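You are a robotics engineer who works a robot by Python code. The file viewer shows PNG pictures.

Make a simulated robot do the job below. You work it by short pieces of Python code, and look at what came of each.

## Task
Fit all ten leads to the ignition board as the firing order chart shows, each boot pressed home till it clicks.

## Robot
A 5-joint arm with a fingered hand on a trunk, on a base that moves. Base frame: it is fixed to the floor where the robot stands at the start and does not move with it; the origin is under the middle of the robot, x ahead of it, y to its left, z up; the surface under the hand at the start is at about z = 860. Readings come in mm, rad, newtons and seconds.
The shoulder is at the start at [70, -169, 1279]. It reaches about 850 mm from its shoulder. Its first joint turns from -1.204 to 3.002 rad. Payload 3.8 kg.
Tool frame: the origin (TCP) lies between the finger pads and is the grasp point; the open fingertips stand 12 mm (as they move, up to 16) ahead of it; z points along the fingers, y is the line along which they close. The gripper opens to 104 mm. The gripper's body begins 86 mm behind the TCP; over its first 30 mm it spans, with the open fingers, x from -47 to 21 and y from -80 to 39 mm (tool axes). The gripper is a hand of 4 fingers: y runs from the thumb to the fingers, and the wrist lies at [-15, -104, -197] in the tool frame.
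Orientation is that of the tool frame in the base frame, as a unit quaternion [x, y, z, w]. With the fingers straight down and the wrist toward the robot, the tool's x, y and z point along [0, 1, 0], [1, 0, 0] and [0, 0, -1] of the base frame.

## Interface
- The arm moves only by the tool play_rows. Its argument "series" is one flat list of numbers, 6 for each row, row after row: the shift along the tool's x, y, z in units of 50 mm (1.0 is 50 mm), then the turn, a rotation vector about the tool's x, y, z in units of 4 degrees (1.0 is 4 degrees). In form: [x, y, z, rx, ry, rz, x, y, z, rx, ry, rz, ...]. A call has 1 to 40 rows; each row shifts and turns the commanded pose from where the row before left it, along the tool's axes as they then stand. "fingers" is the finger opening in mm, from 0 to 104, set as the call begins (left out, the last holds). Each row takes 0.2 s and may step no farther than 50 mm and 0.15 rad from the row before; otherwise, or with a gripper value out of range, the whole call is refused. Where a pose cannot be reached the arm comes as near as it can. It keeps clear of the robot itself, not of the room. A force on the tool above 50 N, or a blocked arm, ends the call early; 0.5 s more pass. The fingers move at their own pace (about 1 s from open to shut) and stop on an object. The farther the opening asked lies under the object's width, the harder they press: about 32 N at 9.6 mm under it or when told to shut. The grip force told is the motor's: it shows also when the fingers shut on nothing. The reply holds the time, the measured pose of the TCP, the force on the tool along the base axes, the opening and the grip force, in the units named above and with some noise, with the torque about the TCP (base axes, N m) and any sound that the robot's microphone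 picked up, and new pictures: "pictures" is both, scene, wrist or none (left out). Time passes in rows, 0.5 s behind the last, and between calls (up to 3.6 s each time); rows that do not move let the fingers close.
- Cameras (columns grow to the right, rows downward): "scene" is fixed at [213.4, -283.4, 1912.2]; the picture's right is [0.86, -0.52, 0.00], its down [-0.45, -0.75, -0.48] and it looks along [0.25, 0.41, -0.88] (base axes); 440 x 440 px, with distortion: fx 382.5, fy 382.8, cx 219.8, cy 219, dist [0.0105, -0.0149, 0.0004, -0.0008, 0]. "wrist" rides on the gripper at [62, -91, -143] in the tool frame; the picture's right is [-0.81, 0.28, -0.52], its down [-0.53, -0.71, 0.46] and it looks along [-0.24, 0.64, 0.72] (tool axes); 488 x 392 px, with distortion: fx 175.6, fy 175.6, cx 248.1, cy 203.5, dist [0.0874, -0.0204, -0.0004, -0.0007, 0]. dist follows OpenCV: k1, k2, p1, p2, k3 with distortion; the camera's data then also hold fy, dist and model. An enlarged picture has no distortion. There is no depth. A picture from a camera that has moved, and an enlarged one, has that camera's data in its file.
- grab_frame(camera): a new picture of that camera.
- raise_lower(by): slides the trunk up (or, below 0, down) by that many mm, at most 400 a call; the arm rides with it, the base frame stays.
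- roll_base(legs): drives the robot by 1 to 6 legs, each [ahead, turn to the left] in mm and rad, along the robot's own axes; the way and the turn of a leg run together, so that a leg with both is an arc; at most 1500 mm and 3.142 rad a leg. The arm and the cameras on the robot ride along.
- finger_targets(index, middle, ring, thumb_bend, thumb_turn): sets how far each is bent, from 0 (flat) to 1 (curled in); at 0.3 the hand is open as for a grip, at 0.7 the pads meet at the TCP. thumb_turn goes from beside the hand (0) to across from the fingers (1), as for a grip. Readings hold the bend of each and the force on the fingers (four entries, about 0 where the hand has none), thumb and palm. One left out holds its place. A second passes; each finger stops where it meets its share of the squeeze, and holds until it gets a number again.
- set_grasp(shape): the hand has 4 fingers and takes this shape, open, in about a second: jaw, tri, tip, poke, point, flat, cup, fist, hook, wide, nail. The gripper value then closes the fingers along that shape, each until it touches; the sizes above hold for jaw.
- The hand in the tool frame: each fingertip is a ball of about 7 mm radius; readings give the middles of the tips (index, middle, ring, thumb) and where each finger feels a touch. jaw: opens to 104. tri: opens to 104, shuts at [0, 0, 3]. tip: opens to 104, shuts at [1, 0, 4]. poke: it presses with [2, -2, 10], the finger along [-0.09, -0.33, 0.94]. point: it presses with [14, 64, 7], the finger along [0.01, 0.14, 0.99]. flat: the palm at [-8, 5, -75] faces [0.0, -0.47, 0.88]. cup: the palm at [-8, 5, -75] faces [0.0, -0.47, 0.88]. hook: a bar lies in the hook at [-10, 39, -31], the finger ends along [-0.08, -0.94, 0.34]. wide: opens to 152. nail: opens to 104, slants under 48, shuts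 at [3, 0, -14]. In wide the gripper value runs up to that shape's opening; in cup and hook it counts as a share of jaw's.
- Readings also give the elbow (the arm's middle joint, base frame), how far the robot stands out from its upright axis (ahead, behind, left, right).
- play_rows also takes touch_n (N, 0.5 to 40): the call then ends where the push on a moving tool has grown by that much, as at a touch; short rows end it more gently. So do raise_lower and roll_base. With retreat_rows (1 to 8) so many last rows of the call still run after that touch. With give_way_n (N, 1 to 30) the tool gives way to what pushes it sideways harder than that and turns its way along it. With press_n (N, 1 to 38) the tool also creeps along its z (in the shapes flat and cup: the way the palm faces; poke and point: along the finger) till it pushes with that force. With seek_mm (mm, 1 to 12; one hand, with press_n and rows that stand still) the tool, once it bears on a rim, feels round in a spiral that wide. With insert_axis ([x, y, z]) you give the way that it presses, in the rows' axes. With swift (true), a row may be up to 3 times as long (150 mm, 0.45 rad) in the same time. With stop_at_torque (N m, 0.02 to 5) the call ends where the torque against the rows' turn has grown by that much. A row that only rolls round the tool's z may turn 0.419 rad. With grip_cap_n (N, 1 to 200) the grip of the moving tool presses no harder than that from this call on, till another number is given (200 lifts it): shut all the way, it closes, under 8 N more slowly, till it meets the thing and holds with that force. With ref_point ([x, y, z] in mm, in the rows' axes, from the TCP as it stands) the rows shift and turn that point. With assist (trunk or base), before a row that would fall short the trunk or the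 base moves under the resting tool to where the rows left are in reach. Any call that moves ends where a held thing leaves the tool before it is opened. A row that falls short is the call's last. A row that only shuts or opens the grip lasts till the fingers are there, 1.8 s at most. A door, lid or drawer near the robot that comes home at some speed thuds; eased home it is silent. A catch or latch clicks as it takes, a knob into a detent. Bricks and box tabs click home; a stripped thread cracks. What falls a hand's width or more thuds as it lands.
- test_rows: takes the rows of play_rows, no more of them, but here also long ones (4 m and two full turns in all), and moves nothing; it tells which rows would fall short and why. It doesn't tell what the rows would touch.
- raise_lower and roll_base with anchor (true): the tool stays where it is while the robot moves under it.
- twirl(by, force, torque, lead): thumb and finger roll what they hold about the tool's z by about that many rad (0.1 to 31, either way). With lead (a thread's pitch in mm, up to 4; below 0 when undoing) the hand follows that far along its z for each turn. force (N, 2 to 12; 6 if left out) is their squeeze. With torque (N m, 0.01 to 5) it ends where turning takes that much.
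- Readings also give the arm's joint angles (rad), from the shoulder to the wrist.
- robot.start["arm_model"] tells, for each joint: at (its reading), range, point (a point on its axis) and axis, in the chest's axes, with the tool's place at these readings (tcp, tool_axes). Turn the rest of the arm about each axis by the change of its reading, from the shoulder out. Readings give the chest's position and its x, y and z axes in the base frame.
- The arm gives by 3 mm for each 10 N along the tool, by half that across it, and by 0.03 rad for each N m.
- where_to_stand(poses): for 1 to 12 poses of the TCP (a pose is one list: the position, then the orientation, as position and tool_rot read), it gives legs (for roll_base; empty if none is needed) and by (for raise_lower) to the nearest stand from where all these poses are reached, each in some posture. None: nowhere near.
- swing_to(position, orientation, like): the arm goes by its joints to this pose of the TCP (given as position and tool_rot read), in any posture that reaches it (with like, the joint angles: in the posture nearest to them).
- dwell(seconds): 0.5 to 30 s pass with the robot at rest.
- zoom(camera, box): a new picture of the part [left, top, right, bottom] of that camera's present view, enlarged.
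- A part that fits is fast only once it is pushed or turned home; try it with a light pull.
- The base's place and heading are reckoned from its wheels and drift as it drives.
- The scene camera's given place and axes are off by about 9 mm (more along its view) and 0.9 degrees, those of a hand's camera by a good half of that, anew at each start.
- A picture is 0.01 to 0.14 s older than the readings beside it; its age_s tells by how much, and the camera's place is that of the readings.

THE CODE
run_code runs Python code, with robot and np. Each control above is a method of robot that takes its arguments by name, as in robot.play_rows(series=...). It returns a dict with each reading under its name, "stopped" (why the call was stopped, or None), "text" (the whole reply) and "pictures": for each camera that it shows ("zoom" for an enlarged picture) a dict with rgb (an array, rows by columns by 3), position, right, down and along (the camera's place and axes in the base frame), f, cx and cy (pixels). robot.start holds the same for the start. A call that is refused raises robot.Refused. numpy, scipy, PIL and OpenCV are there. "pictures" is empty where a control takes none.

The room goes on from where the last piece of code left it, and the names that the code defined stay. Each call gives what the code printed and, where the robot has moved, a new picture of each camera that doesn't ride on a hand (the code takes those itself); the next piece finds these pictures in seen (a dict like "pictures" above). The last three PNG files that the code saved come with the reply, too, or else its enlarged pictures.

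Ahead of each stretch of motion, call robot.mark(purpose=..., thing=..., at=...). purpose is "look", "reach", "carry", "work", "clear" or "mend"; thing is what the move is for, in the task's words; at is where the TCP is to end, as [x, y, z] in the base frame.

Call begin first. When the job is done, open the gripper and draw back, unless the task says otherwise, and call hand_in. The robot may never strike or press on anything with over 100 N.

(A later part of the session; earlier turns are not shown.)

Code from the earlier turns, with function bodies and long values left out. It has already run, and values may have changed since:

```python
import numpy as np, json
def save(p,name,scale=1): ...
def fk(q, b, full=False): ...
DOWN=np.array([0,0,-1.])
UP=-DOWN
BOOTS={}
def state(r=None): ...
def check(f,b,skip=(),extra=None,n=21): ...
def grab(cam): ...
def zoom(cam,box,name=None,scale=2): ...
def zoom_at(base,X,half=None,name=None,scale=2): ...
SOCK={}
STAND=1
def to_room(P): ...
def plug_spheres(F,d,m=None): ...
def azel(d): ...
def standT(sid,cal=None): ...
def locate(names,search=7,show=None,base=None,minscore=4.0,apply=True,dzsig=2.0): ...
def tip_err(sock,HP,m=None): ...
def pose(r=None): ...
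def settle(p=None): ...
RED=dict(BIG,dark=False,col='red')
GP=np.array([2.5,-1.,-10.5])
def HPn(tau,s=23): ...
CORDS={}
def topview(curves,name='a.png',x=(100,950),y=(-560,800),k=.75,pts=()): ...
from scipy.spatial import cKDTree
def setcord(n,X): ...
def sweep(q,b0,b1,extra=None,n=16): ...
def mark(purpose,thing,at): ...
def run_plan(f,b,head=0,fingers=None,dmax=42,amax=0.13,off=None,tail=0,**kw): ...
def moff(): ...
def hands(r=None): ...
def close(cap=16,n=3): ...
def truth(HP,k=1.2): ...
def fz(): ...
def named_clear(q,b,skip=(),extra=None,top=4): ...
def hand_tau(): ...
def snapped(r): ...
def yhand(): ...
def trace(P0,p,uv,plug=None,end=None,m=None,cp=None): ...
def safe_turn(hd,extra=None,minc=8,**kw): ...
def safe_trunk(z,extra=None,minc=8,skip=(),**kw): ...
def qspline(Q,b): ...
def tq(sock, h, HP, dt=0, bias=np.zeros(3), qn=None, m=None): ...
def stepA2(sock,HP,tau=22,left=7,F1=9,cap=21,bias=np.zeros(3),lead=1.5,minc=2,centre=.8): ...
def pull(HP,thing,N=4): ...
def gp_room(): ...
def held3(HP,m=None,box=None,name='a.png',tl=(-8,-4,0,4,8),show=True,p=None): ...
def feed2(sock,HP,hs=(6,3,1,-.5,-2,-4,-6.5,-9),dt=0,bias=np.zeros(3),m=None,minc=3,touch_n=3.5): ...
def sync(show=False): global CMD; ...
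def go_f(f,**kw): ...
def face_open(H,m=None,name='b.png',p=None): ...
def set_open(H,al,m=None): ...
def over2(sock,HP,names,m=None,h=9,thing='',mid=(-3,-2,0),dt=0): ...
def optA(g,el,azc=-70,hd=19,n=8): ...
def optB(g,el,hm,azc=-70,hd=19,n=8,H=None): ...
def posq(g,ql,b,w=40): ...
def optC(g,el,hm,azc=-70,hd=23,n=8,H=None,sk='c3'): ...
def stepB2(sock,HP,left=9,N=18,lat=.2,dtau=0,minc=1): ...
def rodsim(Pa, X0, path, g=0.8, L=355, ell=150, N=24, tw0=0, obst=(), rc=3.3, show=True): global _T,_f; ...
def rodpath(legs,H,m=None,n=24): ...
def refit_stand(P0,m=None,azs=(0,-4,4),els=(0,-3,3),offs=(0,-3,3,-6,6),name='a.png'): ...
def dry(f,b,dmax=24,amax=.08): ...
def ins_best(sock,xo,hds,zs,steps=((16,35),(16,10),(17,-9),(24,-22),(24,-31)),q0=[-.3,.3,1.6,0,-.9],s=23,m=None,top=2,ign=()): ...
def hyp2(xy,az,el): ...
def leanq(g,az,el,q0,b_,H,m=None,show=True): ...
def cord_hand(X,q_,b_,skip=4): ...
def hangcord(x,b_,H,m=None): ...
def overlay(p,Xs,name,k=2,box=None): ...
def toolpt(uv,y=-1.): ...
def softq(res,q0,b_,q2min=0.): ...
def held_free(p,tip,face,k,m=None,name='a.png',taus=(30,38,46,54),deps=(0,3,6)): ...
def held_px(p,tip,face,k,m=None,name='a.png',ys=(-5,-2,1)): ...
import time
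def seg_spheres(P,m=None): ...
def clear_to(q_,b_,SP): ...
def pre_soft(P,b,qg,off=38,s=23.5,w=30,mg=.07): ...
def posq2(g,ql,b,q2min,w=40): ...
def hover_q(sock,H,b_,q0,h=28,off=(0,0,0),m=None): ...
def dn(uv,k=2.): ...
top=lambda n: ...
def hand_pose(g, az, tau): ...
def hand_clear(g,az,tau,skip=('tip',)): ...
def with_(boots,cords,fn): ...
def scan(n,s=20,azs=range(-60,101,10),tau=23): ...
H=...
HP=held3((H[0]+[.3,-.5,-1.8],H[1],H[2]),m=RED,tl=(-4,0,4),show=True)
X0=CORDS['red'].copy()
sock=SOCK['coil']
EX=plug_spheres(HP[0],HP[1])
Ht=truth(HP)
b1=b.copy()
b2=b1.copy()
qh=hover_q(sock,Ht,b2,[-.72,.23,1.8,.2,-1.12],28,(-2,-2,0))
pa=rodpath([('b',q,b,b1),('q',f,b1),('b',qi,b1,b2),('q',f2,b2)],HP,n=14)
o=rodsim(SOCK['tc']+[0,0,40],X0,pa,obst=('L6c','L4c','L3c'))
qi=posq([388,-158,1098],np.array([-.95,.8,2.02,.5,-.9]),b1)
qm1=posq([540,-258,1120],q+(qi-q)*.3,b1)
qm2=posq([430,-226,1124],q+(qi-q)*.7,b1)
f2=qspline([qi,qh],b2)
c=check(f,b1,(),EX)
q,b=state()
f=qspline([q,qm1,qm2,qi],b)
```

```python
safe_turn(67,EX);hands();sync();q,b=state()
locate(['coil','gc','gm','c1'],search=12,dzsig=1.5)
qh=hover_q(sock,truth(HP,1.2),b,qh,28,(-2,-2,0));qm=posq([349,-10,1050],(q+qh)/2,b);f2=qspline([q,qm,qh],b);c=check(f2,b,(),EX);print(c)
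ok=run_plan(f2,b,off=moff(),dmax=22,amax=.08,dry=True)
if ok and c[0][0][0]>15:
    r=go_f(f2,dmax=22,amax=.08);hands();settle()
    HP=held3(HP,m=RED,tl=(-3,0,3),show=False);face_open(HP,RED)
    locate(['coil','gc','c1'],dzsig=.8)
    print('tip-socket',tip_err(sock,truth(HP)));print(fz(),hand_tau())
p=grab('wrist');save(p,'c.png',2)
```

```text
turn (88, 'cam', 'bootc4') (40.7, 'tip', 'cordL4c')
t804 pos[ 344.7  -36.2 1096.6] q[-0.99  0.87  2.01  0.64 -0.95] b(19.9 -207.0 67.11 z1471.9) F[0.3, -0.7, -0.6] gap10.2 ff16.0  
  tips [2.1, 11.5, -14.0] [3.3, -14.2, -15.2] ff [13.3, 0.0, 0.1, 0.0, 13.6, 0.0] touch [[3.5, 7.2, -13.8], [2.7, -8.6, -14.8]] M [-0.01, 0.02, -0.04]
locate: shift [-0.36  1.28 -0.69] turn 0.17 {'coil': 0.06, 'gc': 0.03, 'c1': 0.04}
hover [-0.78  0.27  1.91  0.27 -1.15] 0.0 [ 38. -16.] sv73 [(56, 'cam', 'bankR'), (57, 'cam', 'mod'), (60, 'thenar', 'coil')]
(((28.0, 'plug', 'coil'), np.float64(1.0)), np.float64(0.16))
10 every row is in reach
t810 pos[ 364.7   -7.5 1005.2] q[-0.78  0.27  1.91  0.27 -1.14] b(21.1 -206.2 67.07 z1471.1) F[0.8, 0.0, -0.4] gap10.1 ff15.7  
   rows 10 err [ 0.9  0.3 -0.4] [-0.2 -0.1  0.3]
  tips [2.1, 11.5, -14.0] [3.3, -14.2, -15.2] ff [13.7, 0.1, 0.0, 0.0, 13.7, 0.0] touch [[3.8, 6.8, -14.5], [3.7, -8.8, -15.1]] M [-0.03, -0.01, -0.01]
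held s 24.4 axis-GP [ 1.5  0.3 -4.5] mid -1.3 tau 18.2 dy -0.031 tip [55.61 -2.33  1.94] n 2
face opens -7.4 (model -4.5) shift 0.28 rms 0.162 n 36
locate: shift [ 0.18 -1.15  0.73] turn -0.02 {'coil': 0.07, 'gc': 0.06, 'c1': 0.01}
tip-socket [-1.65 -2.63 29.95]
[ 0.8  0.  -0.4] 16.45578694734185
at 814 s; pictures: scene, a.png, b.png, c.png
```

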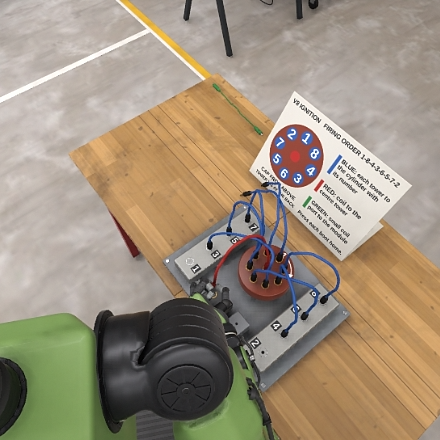

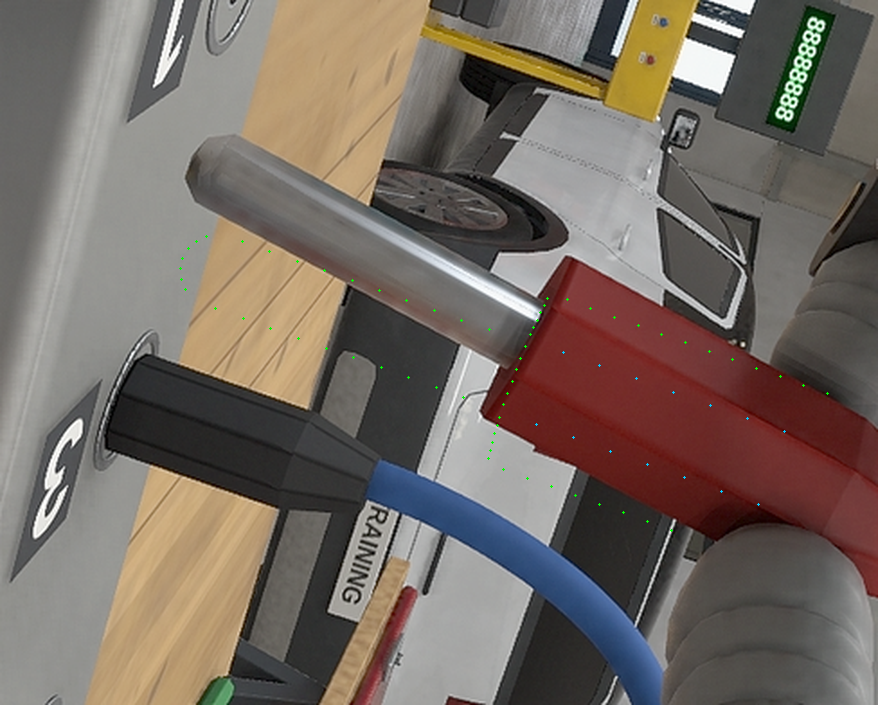

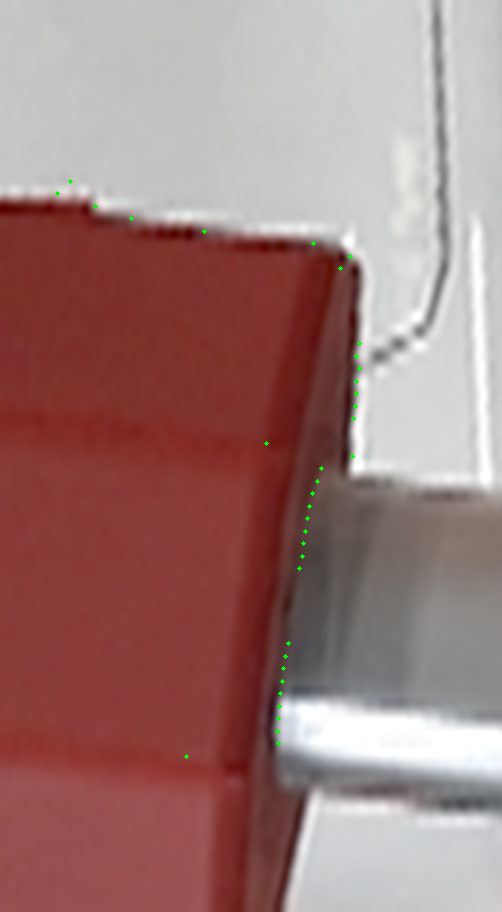

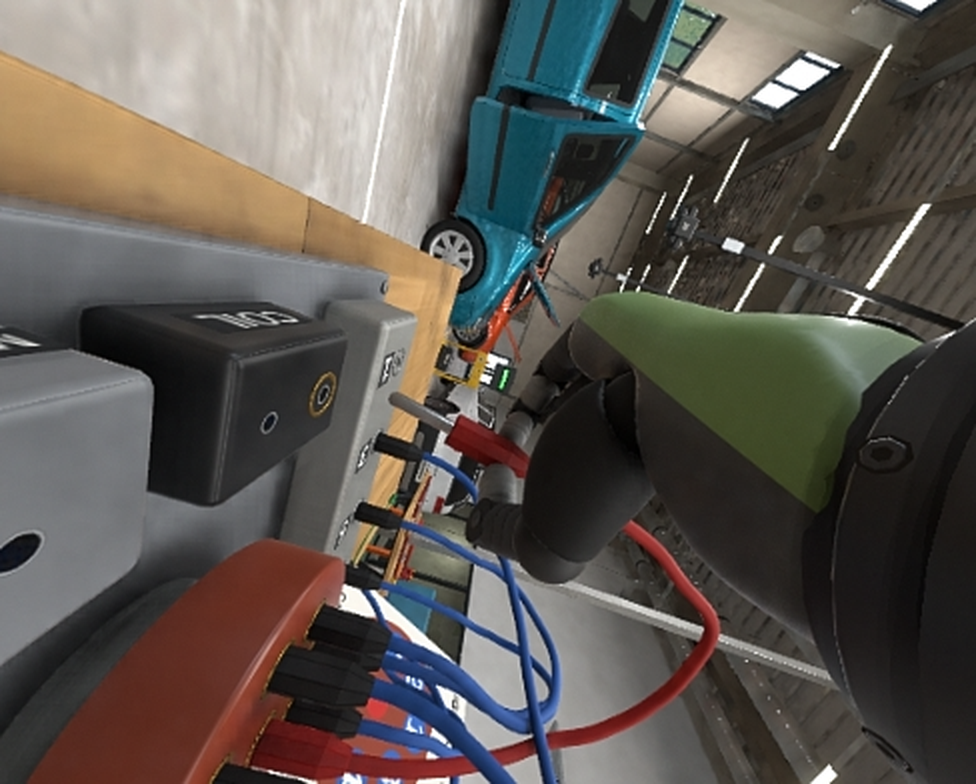

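```python
Hs=HPn(4,24.5);Hs=(Hs[0]+[0.3,0.3,-4.3],Hs[1],HP[2]);H3=held3(Hs,m=RED,tl=(-6,-3,0,3,6),show=True);face_open(H3,RED);hands()
```

```text
-6 s 25.5 axis-GP [ 0.6  0.4 -4.5] mid -1.3 tau 8.2 dy 0.020 tip [58.02  0.52 -7.1 ] kinds [(11, 20), (20, 26), (0, 10), (4, 7), (4, 4)] rms 0.094 sc 22.2
-3 s 25.9 axis-GP [ 0.5  0.7 -4. ] mid -1.3 tau 7.6 dy 0.015 tip [58.38  0.54 -7.07] kinds [(11, 20), (20, 26), (0, 10), (2, 7), (17, 17)] rms 0.081 sc 32.9
0 s 25.5 axis-GP [ 0.7  0.3 -4.6] mid -1.3 tau 8.7 dy 0.026 tip [58.01  0.72 -6.76] kinds [(11, 20), (20, 26), (0, 10), (4, 7), (4, 4)] rms 0.075 sc 20.9
3 s 25.5 axis-GP [ 0.7  0.4 -4.5] mid -1.3 tau 8.5 dy 0.024 tip [58.    0.69 -6.82] kinds [(11, 20), (20, 26), (0, 10), (4, 7), (4, 4)] rms 0.077 sc 23.6
6 s 24.4 axis-GP [ 0.3  0.9 -3.7] mid -1.3 tau 3.8 dy -0.030 tip [ 57.04  -1.73 -10.64] kinds [(16, 20), (19, 26), (0, 10), (5, 7), (1, 4)] rms 0.101 sc 16.9
held s 25.9 axis-GP [ 0.5  0.7 -4. ] mid -1.3 tau 7.6 dy 0.015 tip [58.38  0.54 -7.07] n 1
face opens -12.0 (model 2.5) shift -0.99 rms 0.134 n 32
  tips [2.1, 11.5, -14.0] [3.3, -14.2, -15.2] ff [13.7, 0.1, 0.0, 0.0, 13.7, 0.0] touch [[3.8, 6.8, -14.5], [3.7, -8.8, -15.1]] M [-0.03, -0.01, -0.01]
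at 814 s; pictures: a.png, b.png
```

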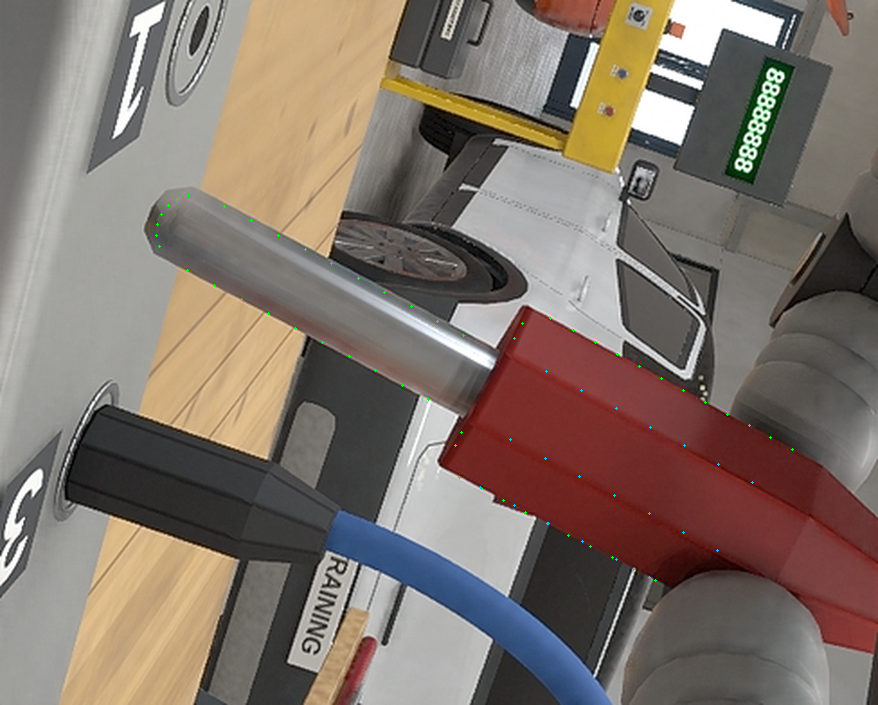

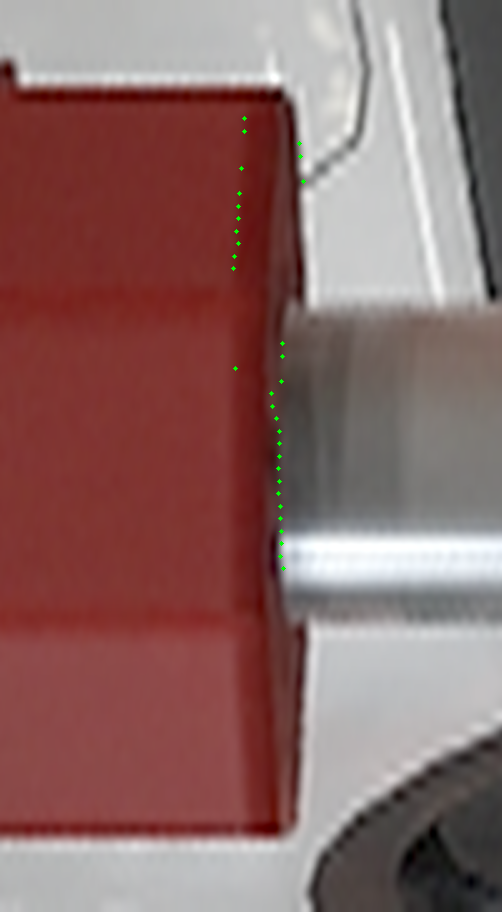

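```python
t,R=settle();B_,o_=standT(STAND);pw=zoom_at(grab('wrist'),B_@(t+R@(Hs[0]+Hs[1]*7))+o_,41)
H4=held_px(pw,(148,212),(484,382),1.8,RED,name='c.png',ys=(-3,-1,1))
H5=held3(H4,m=RED,tl=(-4,-2,0,2,4),show=True,p=pw);face_open(H5,RED)
```

```text
78 s 26.8 axis-GP [ 0.9 -0.1 -5.2] mid -1.3 tau 9.4 dy 0.037 fit 75/88 0.10 tip [59.32  0.94 -6.42] dir [177. -81.]
78 s 26.8 axis-GP [ 0.9 -0.1 -5.2] mid -1.3 tau 9.4 dy 0.037 fit 75/88 0.10 tip [59.32  0.94 -6.42] dir [177. -81.]
78 s 26.8 axis-GP [ 0.9 -0.1 -5.2] mid -1.3 tau 9.4 dy 0.037 fit 75/88 0.10 tip [59.32  0.94 -6.42] dir [177. -81.]
78 s 26.8 axis-GP [ 0.9 -0.1 -5.2] mid -1.3 tau 9.4 dy 0.037 fit 75/88 0.10 tip [59.32  0.94 -6.42] dir [177. -81.]
-4 s 26.7 axis-GP [ 0.5  0.7 -4.1] mid -1.3 tau 6.5 dy 0.001 tip [59.29 -0.25 -8.17] kinds [(15, 20), (21, 26), (0, 10), (7, 7), (4, 4)] rms 0.097 sc 37.4
-2 s 26.7 axis-GP [ 0.5  0.7 -4.1] mid -1.3 tau 6.5 dy 0.001 tip [59.29 -0.25 -8.17] kinds [(15, 20), (21, 26), (0, 10), (7, 7), (4, 4)] rms 0.097 sc 37.3
0 s 26.8 axis-GP [ 0.8  0.  -5. ] mid -1.3 tau 9.3 dy 0.036 tip [59.32  1.03 -6.26] kinds [(10, 20), (21, 26), (0, 10), (7, 7), (12, 17)] rms 0.099 sc 32.0
2 s 26.8 axis-GP [ 0.8  0.  -5. ] mid -1.3 tau 9.3 dy 0.036 tip [59.32  1.03 -6.26] kinds [(10, 20), (21, 26), (0, 10), (7, 7), (12, 17)] rms 0.099 sc 32.0
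4 s 26.8 axis-GP [ 0.8  0.  -5. ] mid -1.3 tau 9.3 dy 0.036 tip [59.32  1.03 -6.26] kinds [(10, 20), (21, 26), (0, 10), (7, 7), (12, 17)] rms 0.099 sc 32.0
held s 26.7 axis-GP [ 0.5  0.7 -4.1] mid -1.3 tau 6.5 dy 0.001 tip [59.29 -0.25 -8.17] n 2
face opens -0.4 (model 3.7) shift -0.37 rms 0.142 n 32
at 814 s; pictures: c.png, a.png, b.png
```

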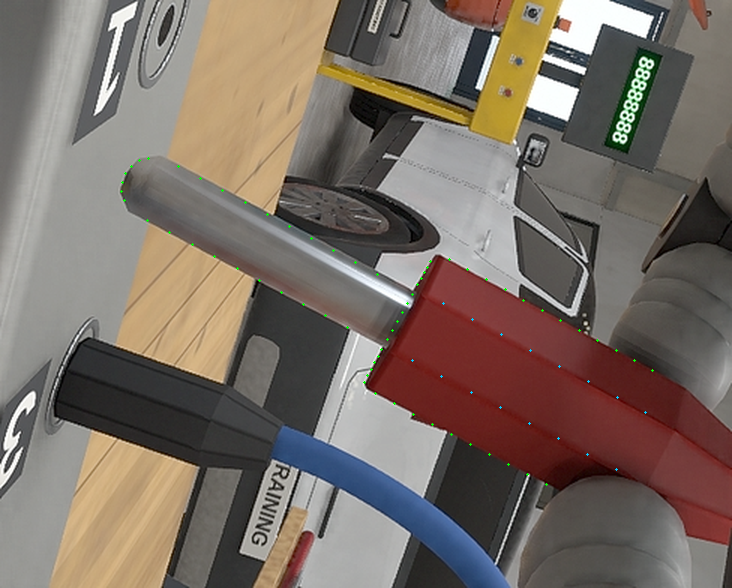

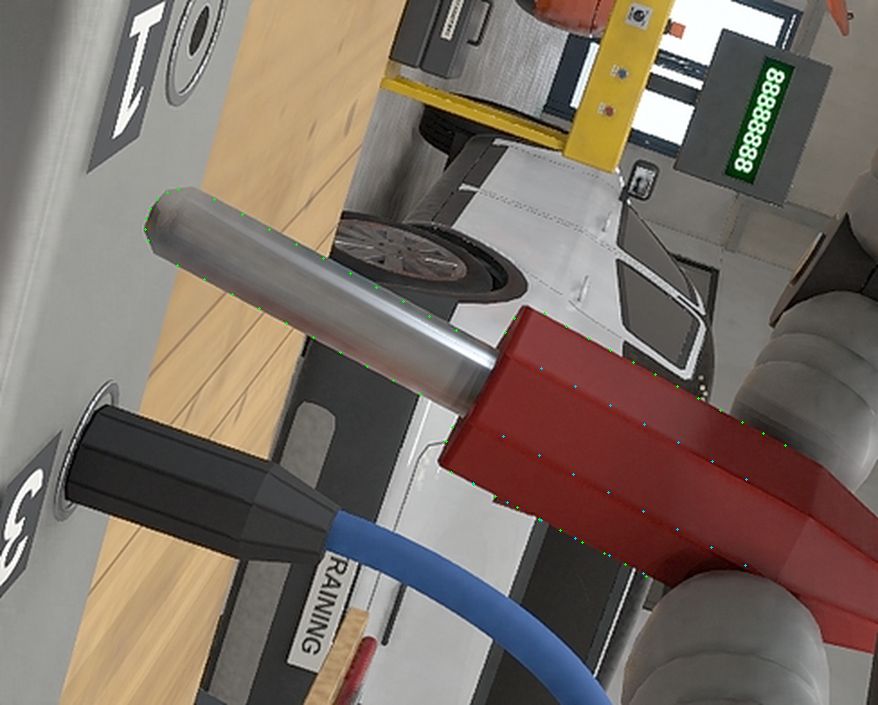

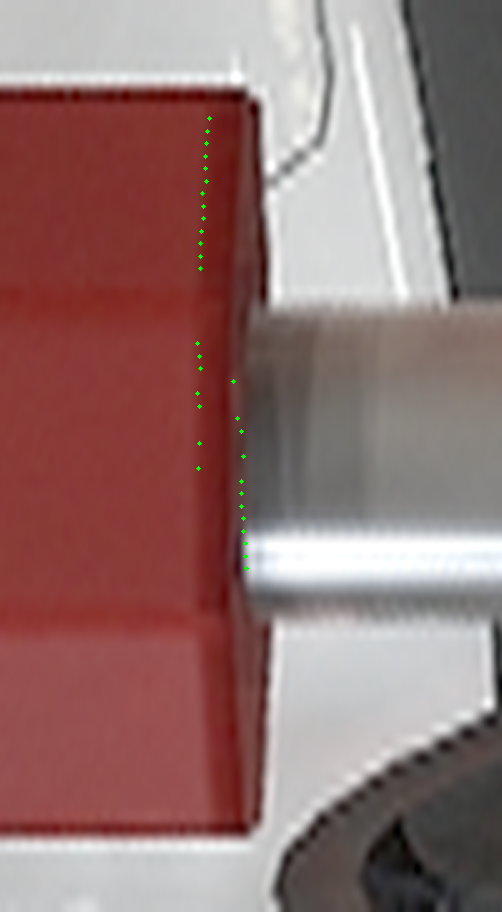

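```python
HP=H5;sync();q,b=state();print(tip_err(sock,truth(HP)))
for dt in(2,5,8):
    for h in(9,-2,-9):
        x=tq(sock,h,truth(HP),dt);print(dt,h,x,round(azel(fk(x,b)[1][:,2])[0]),named_clear(x,b,('tip',),None,3))
```

```text
[-11.32  -7.8   29.43]
2 9 [-0.72  0.2   1.77  0.41 -1.34] 36 [(30, 'cam', 'bankR'), (30, 'cam', 'mod'), (37, 'thenar', 'coil')]
2 -2 [-0.7   0.18  1.72  0.44 -1.35] 35 [(26, 'cam', 'mod'), (26, 'thenar', 'coil'), (27, 'cam', 'bankR')]
2 -9 [-0.68  0.17  1.68  0.46 -1.35] 35 [(19, 'thenar', 'coil'), (24, 'thenar', 'mod'), (26, 'cam', 'bankR')]
5 9 [-0.72  0.21  1.8   0.34 -1.29] 36 [(33, 'cam', 'mod'), (34, 'cam', 'bankR'), (39, 'thenar', 'coil')]
5 -2 [-0.7   0.19  1.75  0.36 -1.3 ] 35 [(28, 'cam', 'mod'), (28, 'thenar', 'coil'), (30, 'cam', 'bankR')]
5 -9 [-0.69  0.18  1.72  0.38 -1.31] 35 [(21, 'thenar', 'coil'), (26, 'cam', 'mod'), (28, 'cam', 'bankR')]
8 9 [-0.72  0.23  1.84  0.26 -1.25] 36 [(37, 'cam', 'mod'), (39, 'cam', 'bankR'), (42, 'thenar', 'coil')]
8 -2 [-0.7   0.21  1.79  0.29 -1.26] 35 [(31, 'cam', 'mod'), (31, 'thenar', 'coil'), (33, 'cam', 'bankR')]
8 -9 [-0.69  0.2   1.76  0.31 -1.26] 35 [(24, 'thenar', 'coil'), (28, 'cam', 'mod'), (30, 'cam', 'bankR')]
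at 814 s; pictures: scene
```

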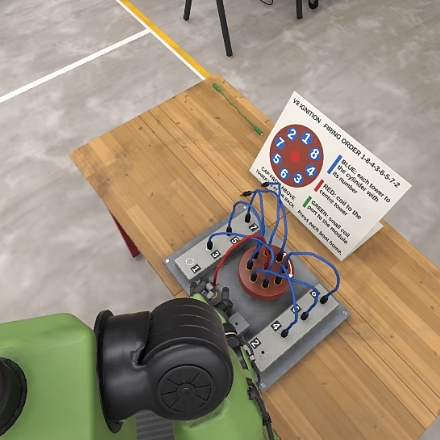

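```python
H2=over2(sock,HP,['coil','gc'],m=RED,thing='red lead to the coil',dt=3)
print(fz(),hand_tau())
```

```text
[[(41, 'cam', 'bankR'), (42, 'cam', 'mod')], [(31, 'cam', 'mod'), (32, 'cam', 'bankR')]]
t816 pos[368.3  -1.1 987.5] q[-0.72  0.2   1.78  0.38 -1.33] b(21.1 -206.2 67.07 z1471.1) F[0.9, 0.3, -0.4] gap10.3 ff15.8  
   rows 7 err [ 0.7  0.5 -0.6] [-0.2 -0.4 -0.2]
  tips [2.1, 11.5, -14.0] [3.9, -14.2, -15.4] ff [14.0, 0.0, 0.0, 0.0, 14.2, 0.0] touch [[2.5, 7.3, -15.9], [3.4, -8.5, -15.0]] M [0.02, 0.02, -0.04]
held s 27.2 axis-GP [ 0.5  0.9 -4.3] mid -1.3 tau 7.3 dy 0.034 tip [59.7   1.9  -7.48] n 1
face opens -7.0 (model 1.7) shift -1.14 rms 0.144 n 33
locate: shift [-1.11 -0.74 -0.25] turn -0.06 {'coil': 0.03, 'gc': 0.02}
tip-socket [-1.14  1.28  9.29] with the former fit [-0.29 -0.79  9.81]
[ 0.9  0.3 -0.4] 9.21391738348444
at 819 s; pictures: scene, a.png, b.png
```

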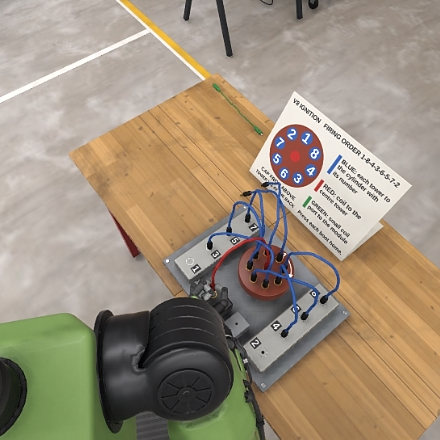

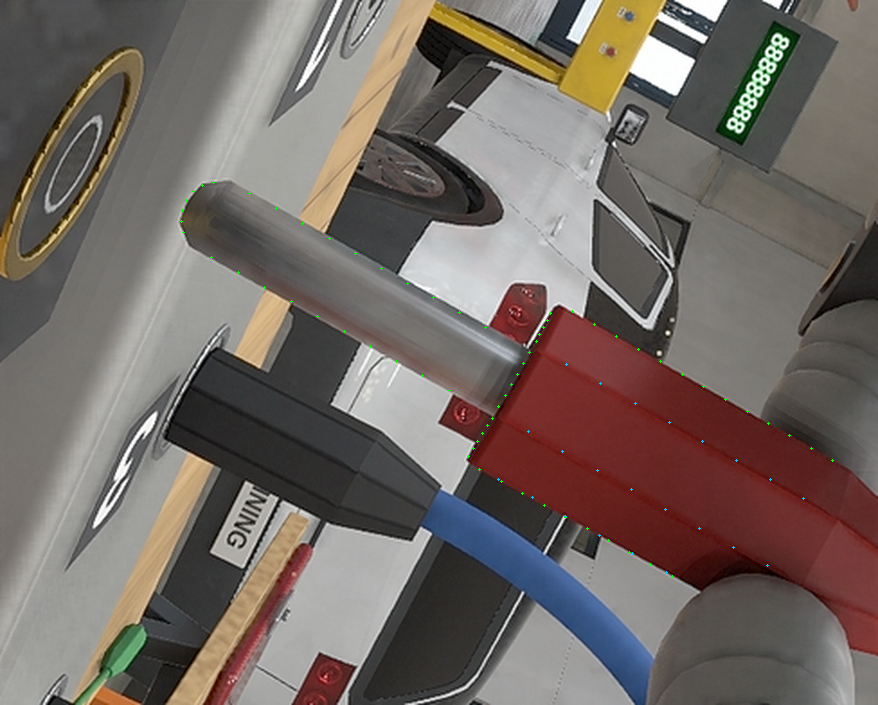

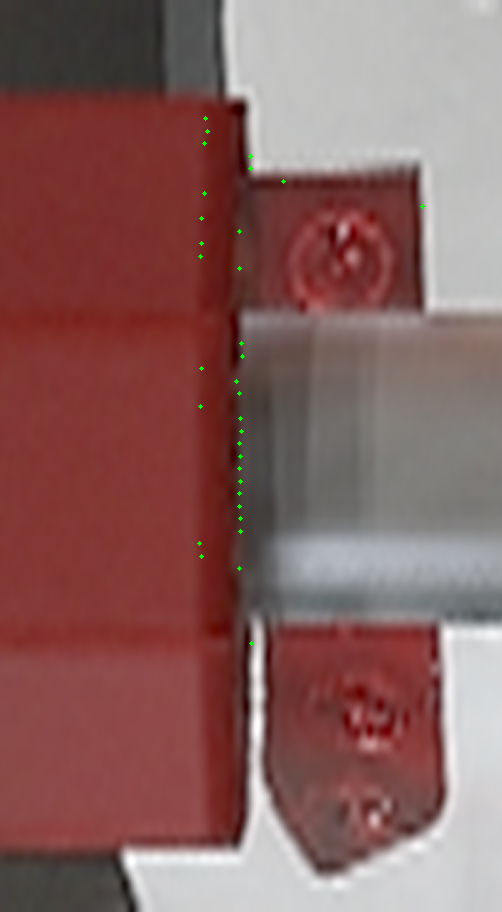

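```python
HP=set_open(H2,1.4,RED);sync();print(tip_err(sock,truth(HP)))
mark('work','press the red lead into the coil',pose()[0]-[0,0,35])
r=feed2(sock,HP,hs=(7,5,3,1,-.5,-2,-4,-6.5,-9),dt=3,m=RED)
```

```text
s 27.2 axis-GP [ 0.5  0.9 -4.3] mid -1.3 tau 7.5 dy 0.037 tip [59.71  2.06 -7.25]
[-1.06  1.46  9.26]
clear (22, 'thenar', 'coil')
t823 pos[370.8  -1.4 970. ] q[-0.69  0.18  1.73  0.37 -1.35] b(21.1 -206.1 67.07 z1471.1) F[-0.7, -0.7, 0.1] gap9.9 ff7.0  
   rows 9 err [ 2.  -0.3  0.4] [-0.2 -0.2  0.1]
  tips [2.1, 11.5, -14.0] [4.1, -14.2, -14.8] ff [9.6, 0.1, 0.0, 0.1, 9.0, 0.0] touch [[4.4, 7.1, -14.8], [4.2, -9.4, -15.9]] M [-0.01, 0.0, -0.03]
tip-socket [-1.91 -0.16 -9.92]
at 824 s; pictures: scene, a.png
```

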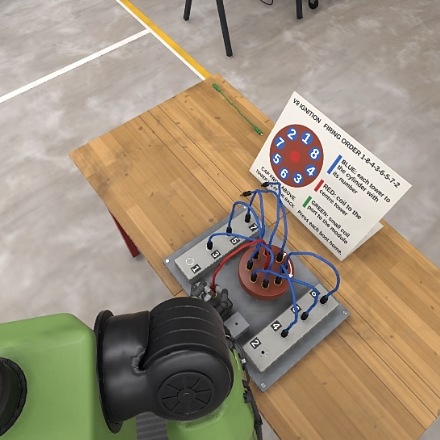

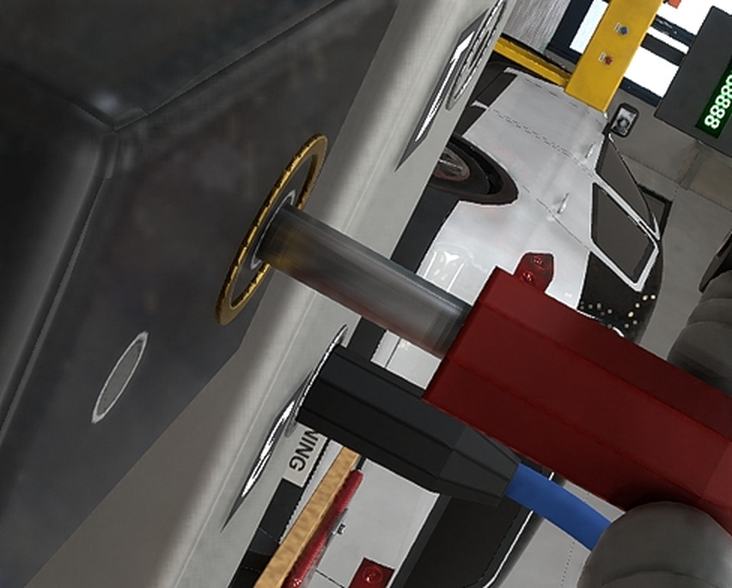

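```python
r=stepA2(sock,HP,tau=22,bias=-1*yhand(),left=9,lead=1.3)
_=zoom_at(grab('wrist'),sock+[0,0,15],45,'a.png',1.5)
```

```text
gh [ 0.72  1.56 47.13] clear [(21, 'thenar', 'coil'), (21, 'thenar', 'coil'), (21, 'thenar', 'coil'), (20, 'thenar', 'coil'), (19, 'thenar', 'coil'), (17, 'thenar', 'coil')]
t827 pos[369.8  -3.2 955.2] q[-0.7   0.2   1.82  0.14 -1.2 ] b(18.9 -206.7 67.08 z1470.9) F[-0.4, 2.9, 10.3] gap10.2 ff21.6  ['mean force: [-0.94, 2.67, 9.87]']
   rows 8 err [-0.6  2.6  3.4] [-0.4 -0.5  0.5]
  tips [4.1, 10.4, -13.7] [2.4, -12.7, -16.2] ff [19.7, 0.0, 0.0, 0.0, 16.5, 0.0] touch [[5.3, 8.6, -15.3], [3.2, -7.4, -15.7]] M [0.0, 0.13, -0.06]
  grip pt [ 2.22  0.96 37.17] s 27.1
  moment at pin [-0.03 -0.05] shift [-0.6  0.4]
at 827 s; pictures: scene, a.png
```

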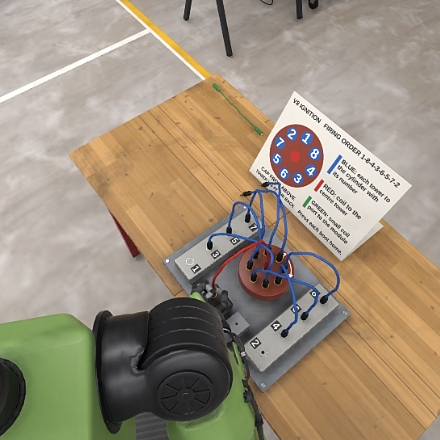

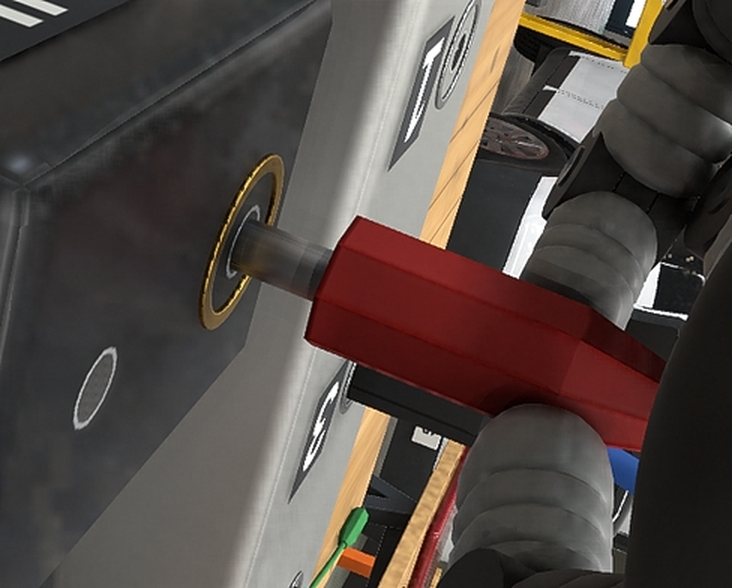

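```python
r=stepB2(sock,HP,left=11.5,N=18,dtau=1);print(snapped(r),[l for l in r['text'].split('\n') if 'heard' in l])
_=zoom_at(grab('wrist'),sock+[0,0,15],45,'a.png',1.5)
```

```text
moment at pin [-0.03 -0.05] shift [-0.6  0.4]
clear (9, 'thenar', 'coil') tau 21.767616476145975
t829 pos[370.6  -3.4 943.1] q[-0.68  0.18  1.77  0.15 -1.19] b(18.3 -207.2 67.08 z1470.5) F[-1.1, 3.1, 15.7] gap10.6 ff21.6  ['mean force: [-0.67, 3.01, 15.57]', 'heard: snap']
   rows 10 err [-0.1  3.6  6.9] [-0.2 -0.4  0.5]
  tips [4.1, 10.4, -13.7] [3.0, -13.3, -16.7] ff [20.0, 0.0, 0.0, 0.0, 16.9, 0.1] touch [[5.8, 8.4, -15.2], [3.4, -7.8, -16.8]] M [-0.05, 0.23, -0.07]
  grip pt [ 4.83  1.78 24.11] s 27.1
  moment at pin [-0.02 -0.02] shift [-0.3  0.2]
True ['heard: snap']
at 829 s; pictures: scene, a.png
```

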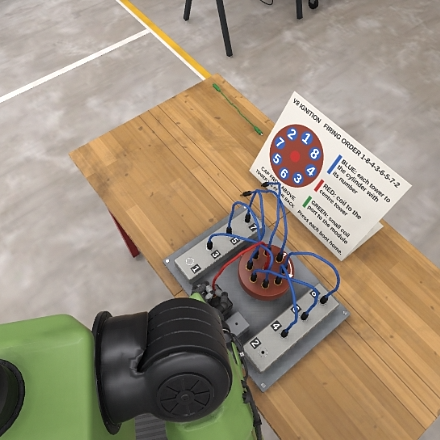

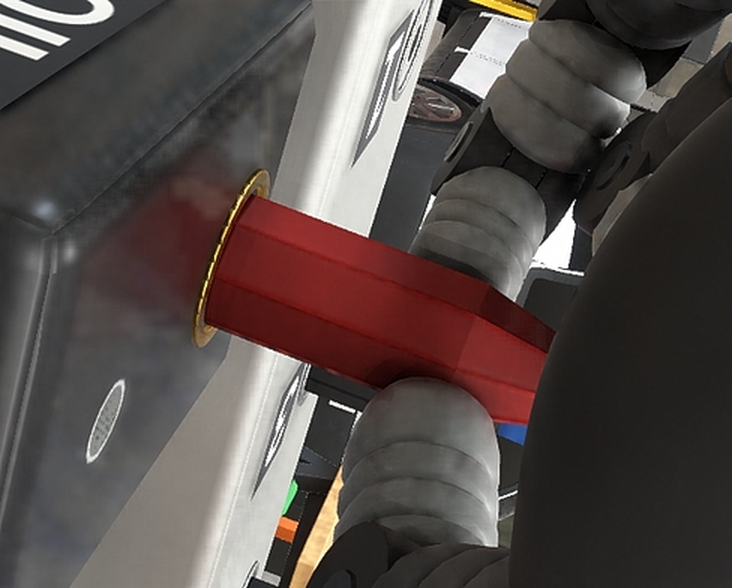

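```python
r=pull(HP,'the red lead at the coil')
_=zoom_at(grab('wrist'),sock+[0,0,15],45,'a.png',1.5)
ps=zoom('scene',[165,160,345,340]);save(ps,'b.png',2)
```

```text
t830 pos[369.8  -1.8 945.3] q[-0.68  0.18  1.79  0.12 -1.2 ] b(19.1 -205.8 67.06 z1470.8) F[0.2, 1.8, 3.8] gap10.3 ff21.0  ['mean force: [0.83, 0.78, 3.4]']
   rows 6 err [0.8 1.6 1.3] [-0.1 -0.   0.1]
t832 pos[368.9  -0.2 946.4] q[-0.68  0.18  1.8   0.11 -1.21] b(21.5 -206.8 67.07 z1470.9) F[0.3, -2.0, -4.2] gap9.6 ff21.2  ['mean force: [0.41, -1.44, -4.57]']
   rows 4 err [ 0.5  1.4 -2.4] [-0.  -0.1 -0.1]
moved [-3.15  1.06  3.39]
at 832 s; pictures: scene, a.png, b.png
```

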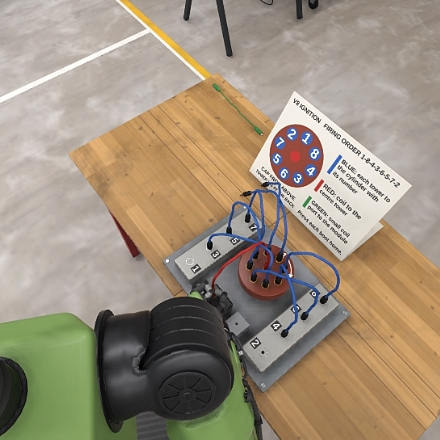

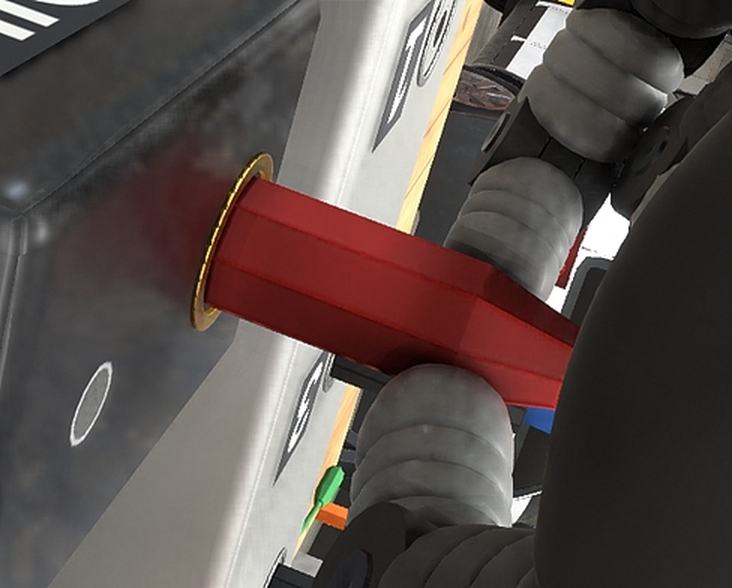

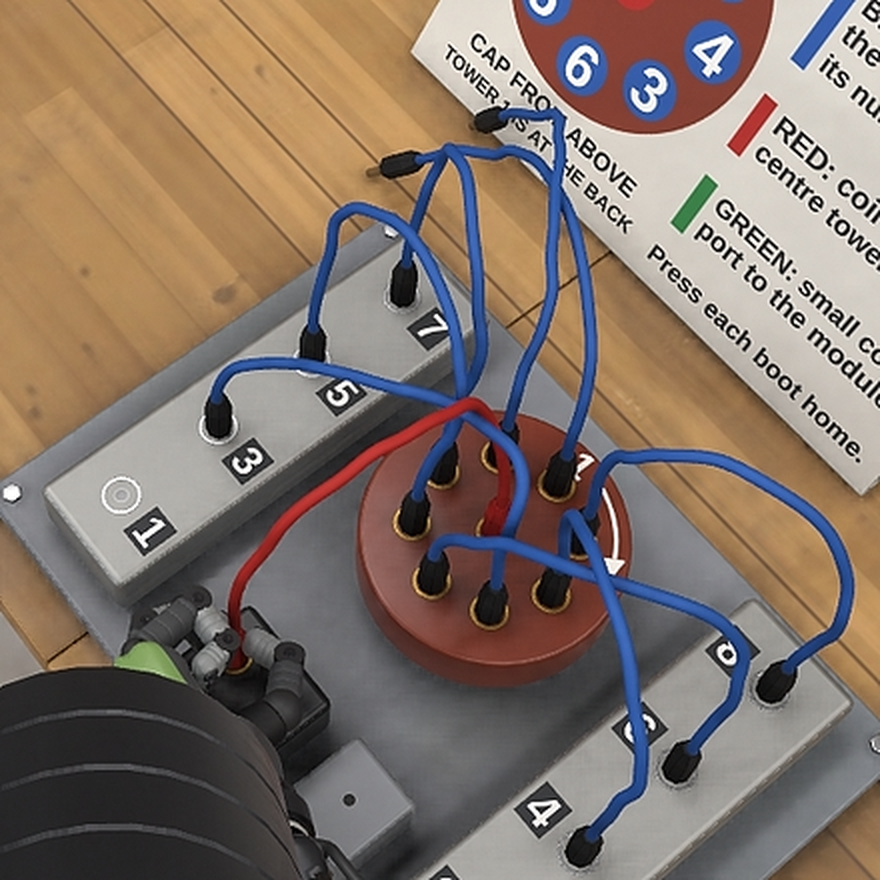

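```python
BOOTS['coil']=SOCK['coil'].copy()
X,T=trace(top('tc'),ps,dn([(498,505),(500,470),(495,430),(480,405),(462,403),(420,425),(370,455),(320,485),(280,520),(250,565),(235,605),(237,640)]),end=(top('coil'),DOWN));setcord('Rc',X[:17]);print(X[:17:2].round(0).tolist())
X,T=trace(top('c3'),ps,dn([(218,400),(225,375),(250,364),(300,366),(360,377),(420,395),(470,415),(505,440),(522,480),(515,530),(500,560),(495,590)]),end=(top('t3'),DOWN));setcord('L3c',X[:17]);print(X[:17:2].round(0).tolist())
from scipy.optimize import minimize as mz_
class MR:
    def __init__(S_,cords,N=20,L=355,ell=150,rc=8.5,sub=4):
        S_.names=list(cords);S_.N=N;S_.ds=L/N;S_.rc=rc;S_.sub=sub;S_.P0=[];S_.PE=[];S_.DE=[];T=[];S_.EI=[];S_.free=[]
        for n,X0 in cords.items():
            s0=np.r_[0,np.cumsum(np.linalg.norm(np.diff(X0,axis=0),axis=1))];Xi=np.c_[[np.interp(np.linspace(0,min(L,s0[-1]),N+1),s0,X0[:,i]) for i in range(3)]].T
            t_=np.diff(Xi,axis=0);T.append(t_/np.linalg.norm(t_,axis=1)[:,None]);S_.P0.append(Xi[0]);S_.PE.append(Xi[-1]);S_.DE.append(DOWN if len(X0)<=17 else (X0[-1]-X0[-3])/np.linalg.norm(X0[-1]-X0[-3]));S_.EI.append(ell**3*(1.5 if n=='Rc' else 1))
        S_.T=np.array(T);S_.P0,S_.PE,S_.DE,S_.EI=map(np.array,(S_.P0,S_.PE,S_.DE,S_.EI));K=len(T)
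        w=(np.arange(sub)+1)/sub;W=np.zeros((N*sub,N+1))
        for i in range(N): W[i*sub:(i+1)*sub,i]=1-w;W[i*sub:(i+1)*sub,i+1]=w
        S_.W=W;S_.rid=np.repeat(np.arange(K),N*sub)
    def X(S_,T=None):
        T=S_.T if T is None else T;return np.concatenate([S_.P0[:,None],S_.P0[:,None]+np.cumsum(T*S_.ds,1)],1)
    def relax(S_,it=60,visc=.3,rounds=3):
        K,N=S_.T.shape[:2];ds=S_.ds;kk=np.outer(S_.EI/ds,np.r_[2,np.ones(N-1),2])
        for rr in range(rounds):
            Xp=S_.X()
            def f(x):
                V=x.reshape(K,N,3);nv=np.linalg.norm(V,axis=2)[...,None];T=V/nv;A=np.concatenate([np.tile(UP,(K,1,1)),T,S_.DE[:,None]],1);D=np.diff(A,axis=1);X=S_.X(T);r=X[:,-1]-S_.PE
                E=.5*(kk*(D*D).sum(2)).sum()+ds*(X[:,1:,2]-900).sum()+300*(r*r).sum()+visc*((X-Xp)**2).sum();gT=kk[:,:-1,None]*D[:,:-1]-kk[:,1:,None]*D[:,1:];gX=2*visc*(X-Xp);gX[:,:,2]+=ds;gX[:,-1]+=600*r
                Pd=(S_.W@X).reshape(-1,3);pr=cKDTree(Pd).query_pairs(S_.rc,output_type='ndarray');pr=pr[S_.rid[pr[:,0]]!=S_.rid[pr[:,1]]]
                if len(pr):
                    v=Pd[pr[:,0]]-Pd[pr[:,1]];dd=np.linalg.norm(v,axis=1)+1e-9;pen=dd-S_.rc;E+=120*(pen**2).sum();g=(240*pen/dd)[:,None]*v;gP=np.zeros_like(Pd);np.add.at(gP,pr[:,0],g);np.add.at(gP,pr[:,1],-g);gX+=S_.W.T@gP.reshape(K,-1,3)
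                gT+=np.cumsum(gX[:,:0:-1],1)[:,::-1]*ds
                return E/1e4,((gT-T*(gT*T).sum(2)[...,None])/nv).ravel()/1e4
            x0=S_.T.ravel();r=mz_(f,x0,jac=True,method='L-BFGS-B',bounds=np.c_[x0-.06,x0+.06],options=dict(maxiter=it,maxcor=20));V=r.x.reshape(K,N,3);S_.T=V/np.linalg.norm(V,axis=2)[...,None]
    def load(S_,n,lever=16):
        i=S_.names.index(n);F=600*(S_.X()[i,-1]-S_.PE[i])*4e-4;d=S_.DE[i];M=-2*S_.EI[i]/S_.ds*np.cross(S_.T[i,-1],d)*4e-4+np.cross(-d*lever,F);return F,M
    def move(S_,n,path,show=4,step=7):
        i=S_.names.index(n);out=[]
        for k,(P_,d) in enumerate(path):
            Pa,da=S_.PE[i].copy(),S_.DE[i].copy();m_=max(1,int(np.ceil(np.linalg.norm(P_-Pa)/step)))
            for j in range(1,m_+1):
                S_.PE[i]=Pa+(P_-Pa)*j/m_;dd=da+(d-da)*j/m_;S_.DE[i]=dd/np.linalg.norm(dd);S_.relax(rounds=2)
            F,M=S_.load(n);out.append((F,M))
            if show and(k%show==0 or k==len(path)-1): print('  rear',np.round(P_),'F',F.round(2),'M',M.round(0),'top %.0f'%S_.X()[i,:,2].max())
        return out
import copy
t0_=time.time();mr0=MR({n:X for n,X in CORDS.items()});print(mr0.names);mr0.relax(rounds=12);print(time.time()-t0_)
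for n,X in zip(mr0.names,mr0.X()): print(n,X[X[:,2].argmax()].round(0),CORDS[n][CORDS[n][:,2].argmax()].round(0))
topview([(x,(255,0,0)) for x in mr0.X()],x=(300,750),y=(-280,300),k=1.6)
```

```text
top 1111 rms 3.4
[[509.0, -18.0, 987.0], [508.0, -16.0, 1031.0], [497.0, -10.0, 1074.0], [467.0, -4.0, 1105.0], [424.0, -0.0, 1110.0], [386.0, -0.0, 1088.0], [363.0, -1.0, 1050.0], [355.0, -0.0, 1007.0], [354.0, 1.0, 962.0]]
top 1100 rms 3.2
[[415.0, 125.0, 962.0], [415.0, 116.0, 1005.0], [419.0, 98.0, 1045.0], [432.0, 72.0, 1079.0], [455.0, 39.0, 1098.0], [479.0, 3.0, 1096.0], [492.0, -30.0, 1070.0], [489.0, -49.0, 1030.0], [482.0, -55.0, 987.0]]
['L1', 'L2', 'L7', 'L8', 'L5c', 'L3c', 'L6c', 'L4c', 'Rc']
0.18947744369506836
L1 [ 577.   62. 1067.] [ 603.   71. 1064.]
L2 [ 573.   90. 1066.] [ 604.   85. 1065.]
L7 [ 528.   84. 1117.] [ 537.   73. 1116.]
L8 [ 570. -105. 1116.] [ 568. -101. 1115.]
L5c [ 482.   72. 1116.] [ 507.   86. 1114.]
L3c [ 451.   28. 1100.] [ 467.   21. 1100.]
L6c [ 485.  -97. 1109.] [ 500. -117. 1107.]
L4c [ 493. -124. 1116.] [ 486. -118. 1115.]
Rc [ 436.   -9. 1111.] [ 446.   -2. 1111.]
at 832 s; pictures: a.png
```

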